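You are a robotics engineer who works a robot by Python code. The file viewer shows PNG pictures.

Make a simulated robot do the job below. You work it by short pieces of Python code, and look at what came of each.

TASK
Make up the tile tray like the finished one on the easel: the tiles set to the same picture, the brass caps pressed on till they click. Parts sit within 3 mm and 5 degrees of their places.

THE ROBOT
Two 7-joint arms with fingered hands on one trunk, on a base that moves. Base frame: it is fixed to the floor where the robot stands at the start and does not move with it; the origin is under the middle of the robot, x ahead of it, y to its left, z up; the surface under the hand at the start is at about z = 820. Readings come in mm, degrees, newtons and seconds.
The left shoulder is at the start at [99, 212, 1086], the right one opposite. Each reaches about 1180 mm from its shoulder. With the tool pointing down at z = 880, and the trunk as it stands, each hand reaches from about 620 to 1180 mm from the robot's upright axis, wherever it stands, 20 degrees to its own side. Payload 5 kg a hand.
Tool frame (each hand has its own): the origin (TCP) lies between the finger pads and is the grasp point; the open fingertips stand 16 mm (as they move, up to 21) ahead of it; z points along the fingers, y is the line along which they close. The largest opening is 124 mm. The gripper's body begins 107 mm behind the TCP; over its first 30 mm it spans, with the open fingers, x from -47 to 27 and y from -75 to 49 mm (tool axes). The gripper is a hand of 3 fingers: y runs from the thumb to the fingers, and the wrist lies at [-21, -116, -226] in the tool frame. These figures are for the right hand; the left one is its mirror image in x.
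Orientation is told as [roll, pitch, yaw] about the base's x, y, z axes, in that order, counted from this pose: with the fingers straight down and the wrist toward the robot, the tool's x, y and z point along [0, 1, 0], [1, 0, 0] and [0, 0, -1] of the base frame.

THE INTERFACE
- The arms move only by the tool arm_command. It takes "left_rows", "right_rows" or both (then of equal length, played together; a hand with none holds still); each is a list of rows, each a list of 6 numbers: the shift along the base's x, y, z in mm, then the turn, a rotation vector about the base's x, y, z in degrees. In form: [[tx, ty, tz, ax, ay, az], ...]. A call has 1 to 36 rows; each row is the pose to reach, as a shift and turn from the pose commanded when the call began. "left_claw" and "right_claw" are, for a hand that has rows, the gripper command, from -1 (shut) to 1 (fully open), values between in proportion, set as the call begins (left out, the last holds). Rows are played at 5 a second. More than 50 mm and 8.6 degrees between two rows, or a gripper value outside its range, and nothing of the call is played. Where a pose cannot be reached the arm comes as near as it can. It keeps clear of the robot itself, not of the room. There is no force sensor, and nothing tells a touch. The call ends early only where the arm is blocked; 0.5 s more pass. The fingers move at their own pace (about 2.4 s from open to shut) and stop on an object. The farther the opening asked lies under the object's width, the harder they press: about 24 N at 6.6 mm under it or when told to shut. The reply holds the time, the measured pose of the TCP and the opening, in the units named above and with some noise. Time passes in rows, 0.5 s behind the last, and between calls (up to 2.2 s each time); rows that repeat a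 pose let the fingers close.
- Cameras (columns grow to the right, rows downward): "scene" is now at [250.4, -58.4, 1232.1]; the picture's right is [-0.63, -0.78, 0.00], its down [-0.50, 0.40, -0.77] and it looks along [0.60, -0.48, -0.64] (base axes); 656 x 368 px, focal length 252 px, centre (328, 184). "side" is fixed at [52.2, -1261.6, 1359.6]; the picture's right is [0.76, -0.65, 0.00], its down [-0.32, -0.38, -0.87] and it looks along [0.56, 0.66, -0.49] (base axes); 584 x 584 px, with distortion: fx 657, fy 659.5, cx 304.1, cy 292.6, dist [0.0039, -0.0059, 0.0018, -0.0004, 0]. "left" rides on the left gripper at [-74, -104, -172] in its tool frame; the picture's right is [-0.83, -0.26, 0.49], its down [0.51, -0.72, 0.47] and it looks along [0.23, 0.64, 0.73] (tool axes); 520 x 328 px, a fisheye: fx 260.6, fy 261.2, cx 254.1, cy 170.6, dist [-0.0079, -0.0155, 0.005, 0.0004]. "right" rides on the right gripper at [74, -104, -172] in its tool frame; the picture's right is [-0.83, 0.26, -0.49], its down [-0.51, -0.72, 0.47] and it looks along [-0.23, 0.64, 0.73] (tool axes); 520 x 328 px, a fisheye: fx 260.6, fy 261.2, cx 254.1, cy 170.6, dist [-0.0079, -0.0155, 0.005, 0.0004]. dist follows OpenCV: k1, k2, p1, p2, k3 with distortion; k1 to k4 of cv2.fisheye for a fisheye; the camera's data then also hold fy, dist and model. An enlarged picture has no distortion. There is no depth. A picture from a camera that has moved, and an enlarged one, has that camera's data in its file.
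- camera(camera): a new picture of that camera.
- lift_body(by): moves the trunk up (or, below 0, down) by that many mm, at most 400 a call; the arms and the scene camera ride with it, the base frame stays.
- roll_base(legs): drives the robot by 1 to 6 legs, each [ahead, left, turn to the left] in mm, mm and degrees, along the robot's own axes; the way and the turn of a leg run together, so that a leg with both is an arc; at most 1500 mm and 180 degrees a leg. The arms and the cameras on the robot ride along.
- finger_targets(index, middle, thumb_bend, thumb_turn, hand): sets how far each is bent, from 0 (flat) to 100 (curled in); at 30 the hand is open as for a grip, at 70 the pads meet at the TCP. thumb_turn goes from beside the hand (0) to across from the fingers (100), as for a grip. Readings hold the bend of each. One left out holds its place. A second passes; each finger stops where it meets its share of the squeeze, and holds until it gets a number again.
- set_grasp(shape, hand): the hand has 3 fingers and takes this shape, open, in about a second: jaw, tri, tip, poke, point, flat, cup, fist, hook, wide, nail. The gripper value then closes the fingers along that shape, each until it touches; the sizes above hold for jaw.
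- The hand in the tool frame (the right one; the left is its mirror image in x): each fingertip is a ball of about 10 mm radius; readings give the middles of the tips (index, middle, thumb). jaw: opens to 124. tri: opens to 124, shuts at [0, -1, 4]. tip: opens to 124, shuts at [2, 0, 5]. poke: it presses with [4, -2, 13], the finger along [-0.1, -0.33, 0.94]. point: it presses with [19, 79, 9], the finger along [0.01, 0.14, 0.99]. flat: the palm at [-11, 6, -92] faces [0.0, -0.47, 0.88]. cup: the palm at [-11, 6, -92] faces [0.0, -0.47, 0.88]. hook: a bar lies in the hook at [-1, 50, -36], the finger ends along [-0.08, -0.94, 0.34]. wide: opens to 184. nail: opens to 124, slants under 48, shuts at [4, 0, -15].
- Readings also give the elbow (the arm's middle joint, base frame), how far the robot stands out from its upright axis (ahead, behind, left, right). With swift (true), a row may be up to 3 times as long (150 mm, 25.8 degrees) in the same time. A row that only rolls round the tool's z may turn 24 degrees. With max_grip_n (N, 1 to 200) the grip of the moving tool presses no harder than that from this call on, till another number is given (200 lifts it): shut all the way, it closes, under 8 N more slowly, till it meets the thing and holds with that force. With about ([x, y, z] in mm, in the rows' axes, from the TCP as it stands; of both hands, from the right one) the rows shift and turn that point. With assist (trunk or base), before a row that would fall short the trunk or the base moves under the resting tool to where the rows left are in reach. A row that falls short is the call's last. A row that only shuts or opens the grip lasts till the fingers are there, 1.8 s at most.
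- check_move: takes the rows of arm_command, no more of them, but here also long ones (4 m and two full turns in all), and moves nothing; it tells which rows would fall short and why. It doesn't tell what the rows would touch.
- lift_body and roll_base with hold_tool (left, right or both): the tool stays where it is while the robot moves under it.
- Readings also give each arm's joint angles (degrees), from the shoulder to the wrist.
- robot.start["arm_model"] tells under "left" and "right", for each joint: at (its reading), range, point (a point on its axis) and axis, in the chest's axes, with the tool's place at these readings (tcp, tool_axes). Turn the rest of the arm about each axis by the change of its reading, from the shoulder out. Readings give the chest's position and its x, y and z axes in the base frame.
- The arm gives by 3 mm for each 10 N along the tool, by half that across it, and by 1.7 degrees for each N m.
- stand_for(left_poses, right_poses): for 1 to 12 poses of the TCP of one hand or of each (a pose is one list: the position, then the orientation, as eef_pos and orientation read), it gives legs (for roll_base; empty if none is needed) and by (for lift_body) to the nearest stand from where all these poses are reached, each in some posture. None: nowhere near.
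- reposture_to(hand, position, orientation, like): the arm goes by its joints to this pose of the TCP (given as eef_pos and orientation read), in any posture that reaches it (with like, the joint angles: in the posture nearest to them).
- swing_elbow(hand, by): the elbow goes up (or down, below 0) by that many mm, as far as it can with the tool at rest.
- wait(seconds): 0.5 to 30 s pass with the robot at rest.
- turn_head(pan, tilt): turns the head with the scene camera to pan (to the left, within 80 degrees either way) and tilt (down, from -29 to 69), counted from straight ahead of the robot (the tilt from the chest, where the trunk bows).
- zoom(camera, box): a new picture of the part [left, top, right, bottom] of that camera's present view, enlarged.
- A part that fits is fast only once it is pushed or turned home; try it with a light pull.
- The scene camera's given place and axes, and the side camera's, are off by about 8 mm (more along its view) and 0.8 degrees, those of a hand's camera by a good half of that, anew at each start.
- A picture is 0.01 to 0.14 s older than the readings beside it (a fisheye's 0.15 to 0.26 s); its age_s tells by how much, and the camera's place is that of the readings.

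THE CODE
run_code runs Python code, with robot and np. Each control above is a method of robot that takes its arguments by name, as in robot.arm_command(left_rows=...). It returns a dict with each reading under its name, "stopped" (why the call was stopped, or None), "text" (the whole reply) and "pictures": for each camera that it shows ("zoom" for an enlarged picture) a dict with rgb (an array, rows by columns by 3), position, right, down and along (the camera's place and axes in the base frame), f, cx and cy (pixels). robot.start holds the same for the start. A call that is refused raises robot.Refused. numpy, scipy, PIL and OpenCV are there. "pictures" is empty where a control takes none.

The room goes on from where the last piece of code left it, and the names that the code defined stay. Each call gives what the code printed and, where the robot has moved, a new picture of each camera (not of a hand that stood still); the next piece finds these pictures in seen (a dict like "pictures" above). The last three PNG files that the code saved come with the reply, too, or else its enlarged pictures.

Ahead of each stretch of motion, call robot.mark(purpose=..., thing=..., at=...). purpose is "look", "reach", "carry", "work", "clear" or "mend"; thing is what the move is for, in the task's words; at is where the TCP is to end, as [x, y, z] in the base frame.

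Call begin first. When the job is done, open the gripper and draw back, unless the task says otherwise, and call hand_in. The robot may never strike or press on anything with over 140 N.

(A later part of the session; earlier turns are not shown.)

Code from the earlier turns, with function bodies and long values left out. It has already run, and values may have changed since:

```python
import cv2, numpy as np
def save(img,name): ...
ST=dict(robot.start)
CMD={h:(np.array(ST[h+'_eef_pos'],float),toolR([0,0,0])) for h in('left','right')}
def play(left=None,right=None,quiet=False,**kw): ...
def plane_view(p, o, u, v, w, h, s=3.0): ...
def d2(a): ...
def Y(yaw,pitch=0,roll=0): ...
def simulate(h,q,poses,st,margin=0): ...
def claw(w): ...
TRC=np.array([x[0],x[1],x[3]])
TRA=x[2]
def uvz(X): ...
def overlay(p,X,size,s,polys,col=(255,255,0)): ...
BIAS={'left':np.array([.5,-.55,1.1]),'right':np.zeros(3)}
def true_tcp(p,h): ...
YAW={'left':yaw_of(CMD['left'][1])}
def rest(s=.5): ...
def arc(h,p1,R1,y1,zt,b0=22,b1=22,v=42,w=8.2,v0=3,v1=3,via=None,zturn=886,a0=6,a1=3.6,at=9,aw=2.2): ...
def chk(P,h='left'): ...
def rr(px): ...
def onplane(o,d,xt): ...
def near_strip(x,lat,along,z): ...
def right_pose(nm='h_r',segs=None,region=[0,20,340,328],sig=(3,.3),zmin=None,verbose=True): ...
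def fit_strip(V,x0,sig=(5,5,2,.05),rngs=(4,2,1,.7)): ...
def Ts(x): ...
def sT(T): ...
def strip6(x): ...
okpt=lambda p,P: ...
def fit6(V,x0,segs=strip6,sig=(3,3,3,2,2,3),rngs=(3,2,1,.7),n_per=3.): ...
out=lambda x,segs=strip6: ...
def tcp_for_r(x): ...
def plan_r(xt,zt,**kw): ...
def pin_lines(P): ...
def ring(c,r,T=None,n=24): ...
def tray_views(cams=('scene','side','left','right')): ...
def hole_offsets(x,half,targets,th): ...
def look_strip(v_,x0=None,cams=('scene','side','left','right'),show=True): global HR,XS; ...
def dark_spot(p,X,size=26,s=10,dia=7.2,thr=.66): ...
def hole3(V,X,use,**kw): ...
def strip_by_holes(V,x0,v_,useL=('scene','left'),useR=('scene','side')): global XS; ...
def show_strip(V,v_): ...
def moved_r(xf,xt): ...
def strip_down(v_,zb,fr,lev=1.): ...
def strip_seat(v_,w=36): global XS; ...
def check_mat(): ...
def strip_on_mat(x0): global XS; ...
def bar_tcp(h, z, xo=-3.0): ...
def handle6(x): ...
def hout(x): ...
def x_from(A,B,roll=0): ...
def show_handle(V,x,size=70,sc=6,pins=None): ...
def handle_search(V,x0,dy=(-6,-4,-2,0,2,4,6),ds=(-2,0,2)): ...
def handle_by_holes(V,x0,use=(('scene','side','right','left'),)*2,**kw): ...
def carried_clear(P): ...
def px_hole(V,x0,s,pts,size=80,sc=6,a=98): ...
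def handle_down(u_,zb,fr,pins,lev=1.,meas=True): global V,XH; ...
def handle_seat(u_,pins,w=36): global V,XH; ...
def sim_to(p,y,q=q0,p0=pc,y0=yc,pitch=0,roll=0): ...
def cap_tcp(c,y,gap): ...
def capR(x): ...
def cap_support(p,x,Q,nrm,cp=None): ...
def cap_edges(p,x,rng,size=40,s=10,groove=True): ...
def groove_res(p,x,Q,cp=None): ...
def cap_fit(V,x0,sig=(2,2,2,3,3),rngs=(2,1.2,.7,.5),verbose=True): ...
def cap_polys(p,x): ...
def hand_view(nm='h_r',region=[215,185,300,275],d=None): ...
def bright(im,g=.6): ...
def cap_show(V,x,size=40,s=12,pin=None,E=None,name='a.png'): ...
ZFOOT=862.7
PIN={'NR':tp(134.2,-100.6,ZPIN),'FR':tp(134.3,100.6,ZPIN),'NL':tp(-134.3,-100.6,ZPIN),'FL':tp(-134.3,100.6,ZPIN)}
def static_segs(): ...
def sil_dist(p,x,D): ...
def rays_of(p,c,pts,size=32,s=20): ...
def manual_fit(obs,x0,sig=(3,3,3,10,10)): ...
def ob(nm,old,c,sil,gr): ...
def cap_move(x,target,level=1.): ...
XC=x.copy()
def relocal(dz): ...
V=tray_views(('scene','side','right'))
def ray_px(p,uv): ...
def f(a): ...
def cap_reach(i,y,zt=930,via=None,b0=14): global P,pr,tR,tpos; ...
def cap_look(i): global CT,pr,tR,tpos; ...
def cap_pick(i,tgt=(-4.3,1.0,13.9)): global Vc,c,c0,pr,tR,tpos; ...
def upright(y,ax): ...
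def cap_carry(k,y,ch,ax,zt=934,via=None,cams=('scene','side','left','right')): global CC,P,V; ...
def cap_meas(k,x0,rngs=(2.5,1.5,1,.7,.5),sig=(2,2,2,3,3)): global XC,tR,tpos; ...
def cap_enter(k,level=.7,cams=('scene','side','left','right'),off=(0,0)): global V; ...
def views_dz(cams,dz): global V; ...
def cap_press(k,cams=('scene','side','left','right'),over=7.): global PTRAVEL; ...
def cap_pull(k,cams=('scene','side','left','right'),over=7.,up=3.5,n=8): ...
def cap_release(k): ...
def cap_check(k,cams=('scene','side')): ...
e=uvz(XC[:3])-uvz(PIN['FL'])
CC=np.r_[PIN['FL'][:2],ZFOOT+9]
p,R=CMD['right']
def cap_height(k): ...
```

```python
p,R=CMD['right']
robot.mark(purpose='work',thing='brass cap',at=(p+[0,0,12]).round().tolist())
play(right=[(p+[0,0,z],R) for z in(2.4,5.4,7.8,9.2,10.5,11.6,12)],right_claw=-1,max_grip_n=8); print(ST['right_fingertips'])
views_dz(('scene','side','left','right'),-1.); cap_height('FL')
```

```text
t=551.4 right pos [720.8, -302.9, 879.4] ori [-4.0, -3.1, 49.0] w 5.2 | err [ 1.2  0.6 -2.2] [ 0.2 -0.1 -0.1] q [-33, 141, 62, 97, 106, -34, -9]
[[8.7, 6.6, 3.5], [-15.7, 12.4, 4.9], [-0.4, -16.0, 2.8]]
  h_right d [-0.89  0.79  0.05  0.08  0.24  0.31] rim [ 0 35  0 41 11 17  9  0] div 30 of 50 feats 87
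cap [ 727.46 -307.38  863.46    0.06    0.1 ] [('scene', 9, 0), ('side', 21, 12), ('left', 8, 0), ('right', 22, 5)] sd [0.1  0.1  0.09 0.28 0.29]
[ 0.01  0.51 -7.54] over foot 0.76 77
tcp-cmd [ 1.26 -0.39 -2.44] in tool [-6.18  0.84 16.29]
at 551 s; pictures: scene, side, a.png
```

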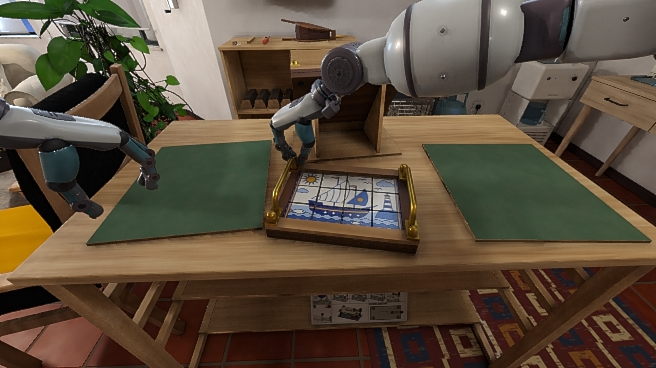

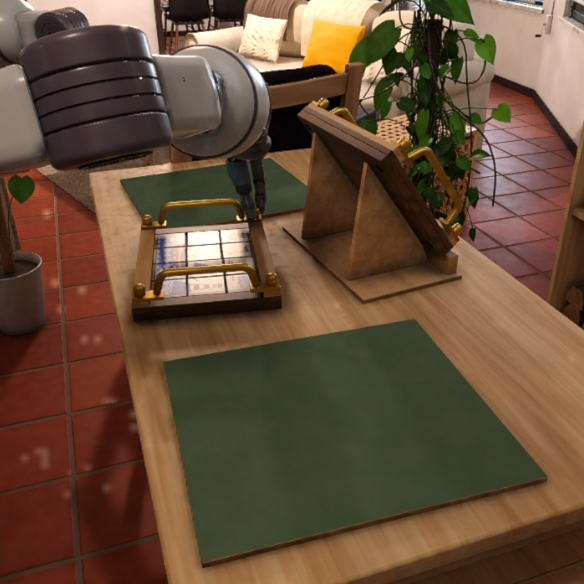

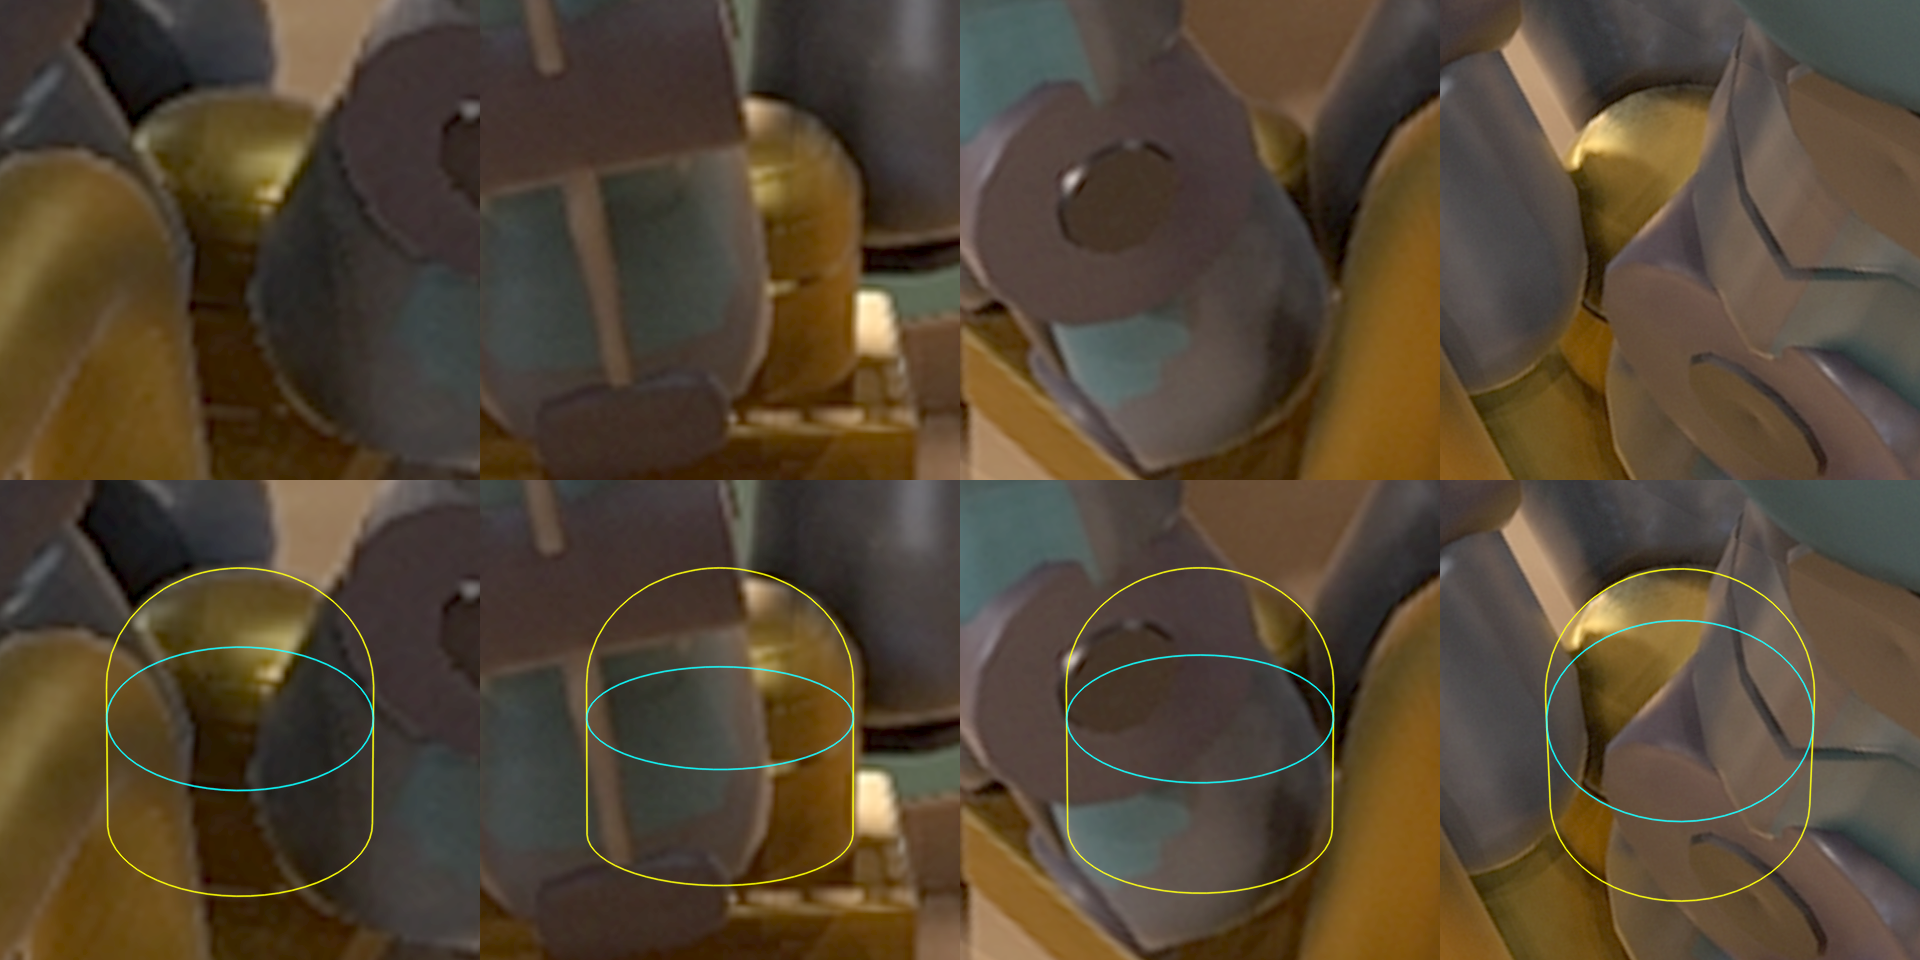

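```python
cap_release('FL'); YAW['right']=49.
p1=np.array([330.,-790.,950.]); y=35.
P=arc('right',p1,Y(y),y,950,b0=25,b1=1,v=46,v0=4,v1=5,zturn=920,a0=6); s=simulate('right',np.array(ST['right_joint angles']),P,ST); print(len(P),s)
for p,R in P[:8]: print(uvz(p).round(0))
if chk(P,'right') and s[2]>25:
    robot.mark(purpose='clear',thing='tile tray',at=p1.round().tolist())
    play(right=P,right_claw=claw(70)); YAW['right']=y
    V=tray_views(('scene','side','left')); ims=[]
    for k,use in(('NL',(0,1,2)),('FL',(0,1,2)),('NR',(0,1)),('FR',(0,1))):
        x,E,_=cap_fit([V[i] for i in use],np.r_[PIN[k][:2],ZFOOT+.9,0,0],sig=(1,1,2,3,3),rngs=(1.5,1,.7,.5)); print(k,'from pin',(uvz(x[:3])-uvz(PIN[k]))[:2].round(2),'over foot',round(x[2]-ZFOOT,2))
        ims.append(np.vstack([bright(overlay(v,x[:3]+[0,0,4],48,9,[]),.7) for v in V[:2]]))
    save(np.hstack(ims),'a.png')
    save(bright(plane_view(V[0],np.r_[TRC[:2],846],d2(TRA-90),d2(TRA),360,300,4),.8),'b.png')
```

```text
t=552.9 right pos [721.3, -302.9, 881.8] ori [-4.1, -3.2, 48.9] w 33.0 | err [1.7 0.6 0.2] [ 0.2 -0.2 -0.2] q [-33, 141, 62, 97, 106, -34, -9]
[[8.8, 24.9, 4.7], [-16.6, 26.4, 4.5], [-0.3, -27.6, 3.9]]
22 (array([-11.03,  75.3 ,  67.73, 105.82, 109.76, -83.29, -39.72]), 0.3, 46, 136, 5)
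[-134.   92.  887.]
[-134.   92.  897.]
[-134.   92.  913.]
[-133.   92.  934.]
[-122.   91.  947.]
[-101.   88.  950.]
[-70.  83. 950.]
[-31.  78. 950.]
every row is in reach
t=557.6 right pos [331.4, -788.8, 949.5] ori [-0.3, -0.3, 35.0] w 67.7 | err [ 1.4  1.2 -0.5] [-0.1 -0.4 -0. ] q [-13, 75, 69, 106, 110, -82, -40]
cap [ 553.85 -204.19  863.27    3.14    2.08] [('scene', 45, 35), ('side', 0, 0), ('left', 71, 45)] sd [0.09 0.12 0.07 0.59 0.46]
NL from pin [-0.05 -0.25] over foot 0.57
cap [ 727.19 -307.12  863.39    0.61   -0.1 ] [('scene', 35, 32), ('side', 24, 43), ('left', 55, 40)] sd [0.11 0.11 0.05 0.43 0.47]
FL from pin [-0.07  0.15] over foot 0.69
cap [ 417.03 -434.95  863.44    0.35    0.08] [('scene', 62, 42), ('side', 0, 0)] sd [0.5  0.58 0.81 0.77 0.71]
NR from pin [-0.28 -0.05] over foot 0.74
cap [ 589.96 -537.89  863.36   -0.42    0.33] [('scene', 51, 23), ('side', 62, 40)] sd [0.11 0.11 0.05 0.45 0.56]
FR from pin [-0.18 -0.  ] over foot 0.66
at 558 s; pictures: scene, right, side, a.png, b.png
```

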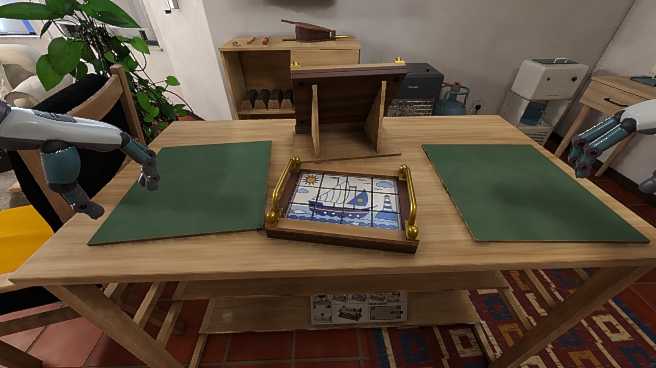

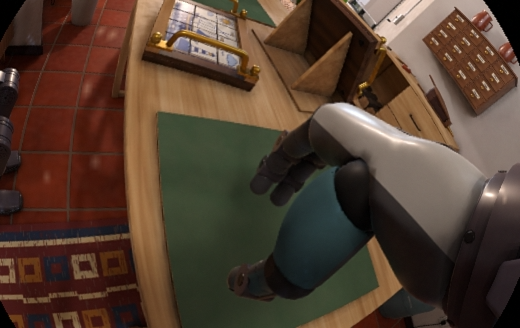

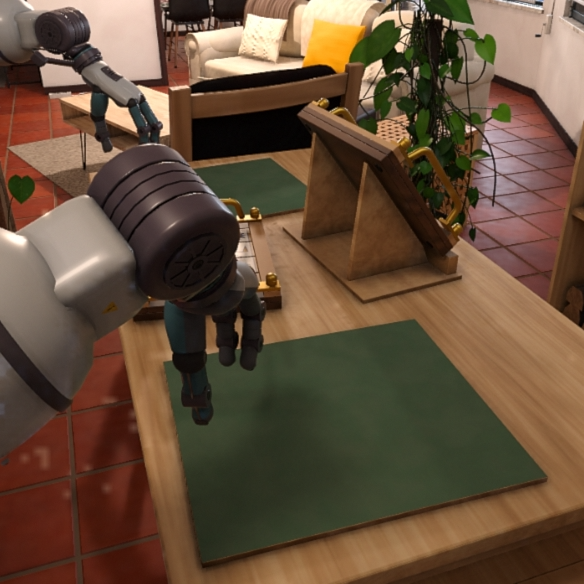

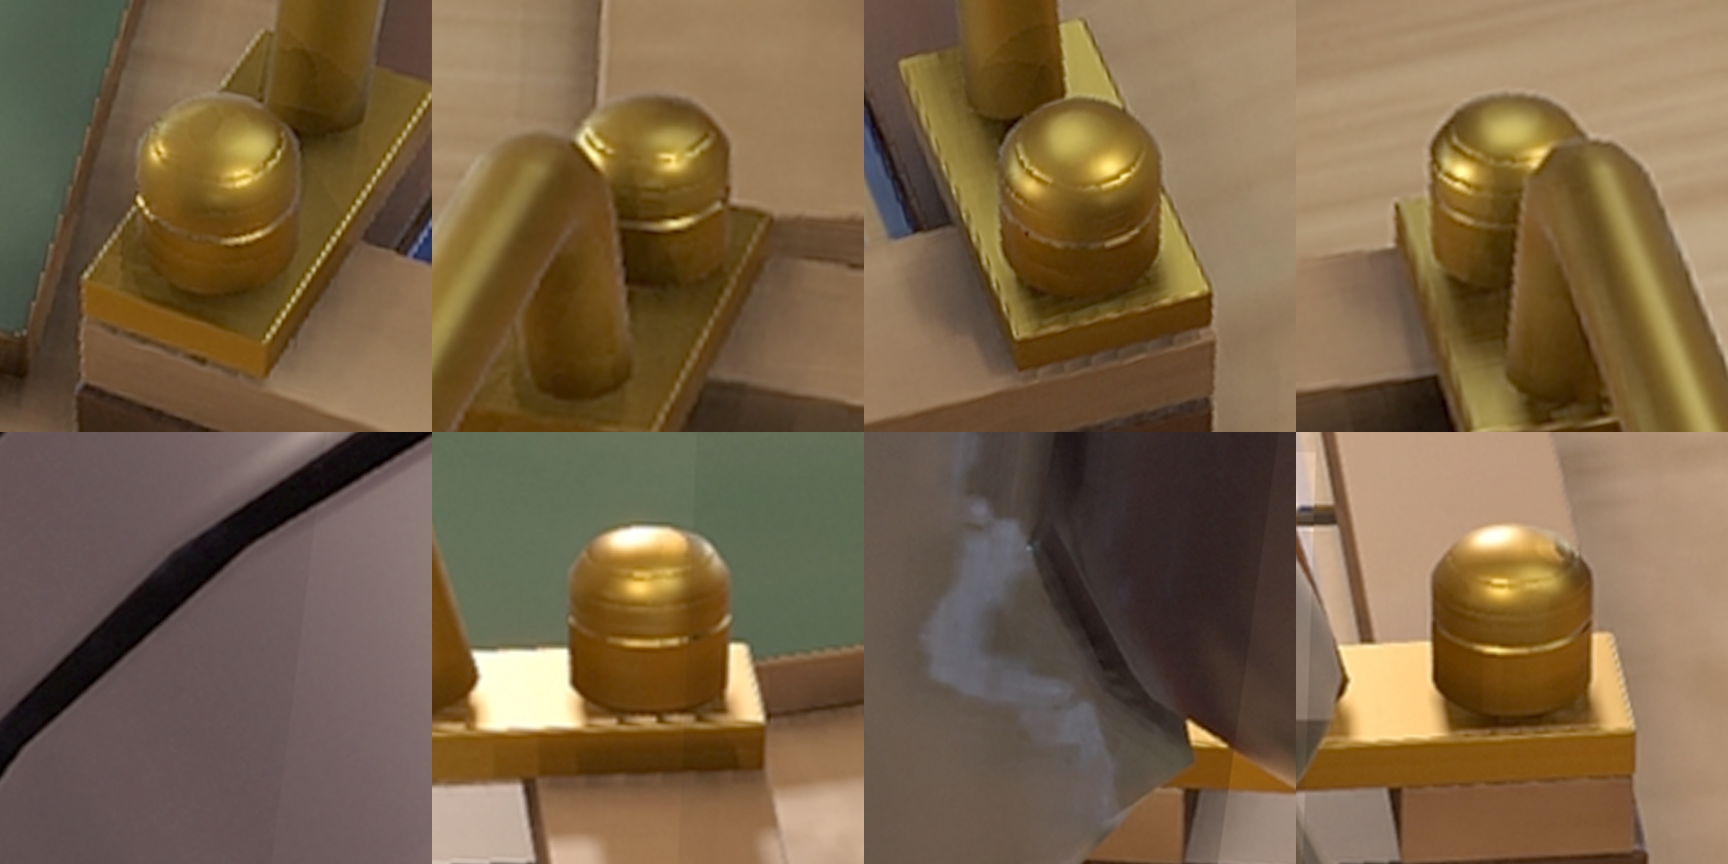

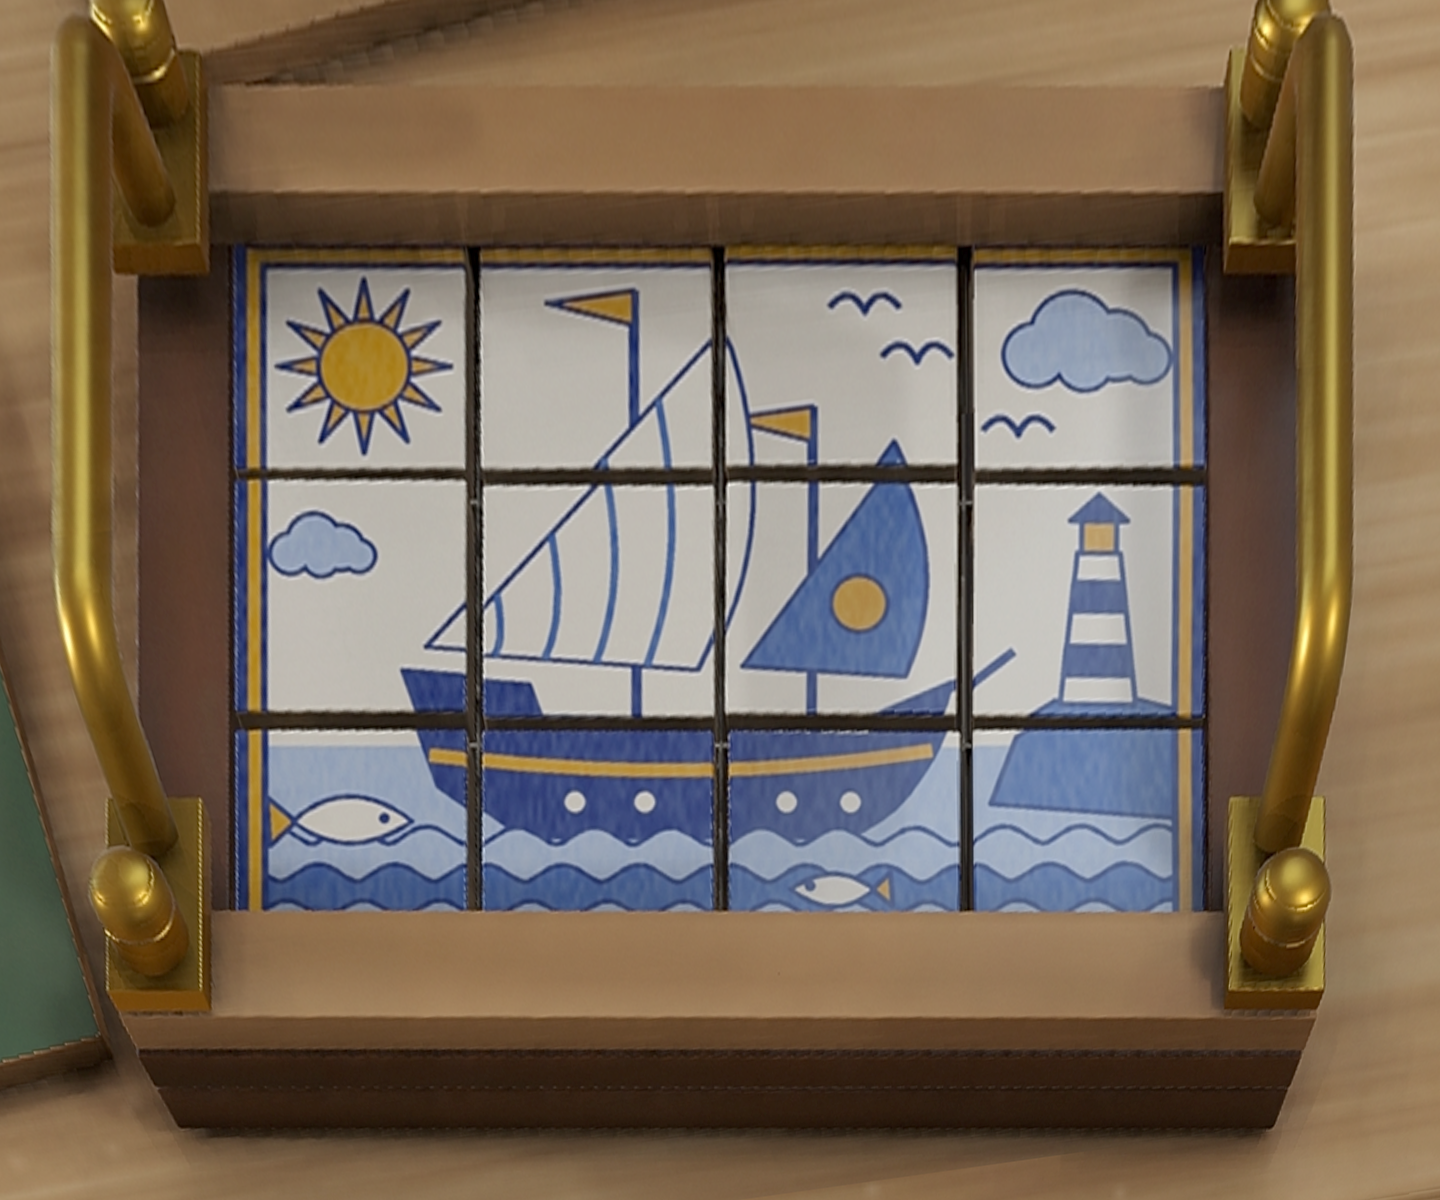

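Request:
hand_in()

```text
Handed in.
```

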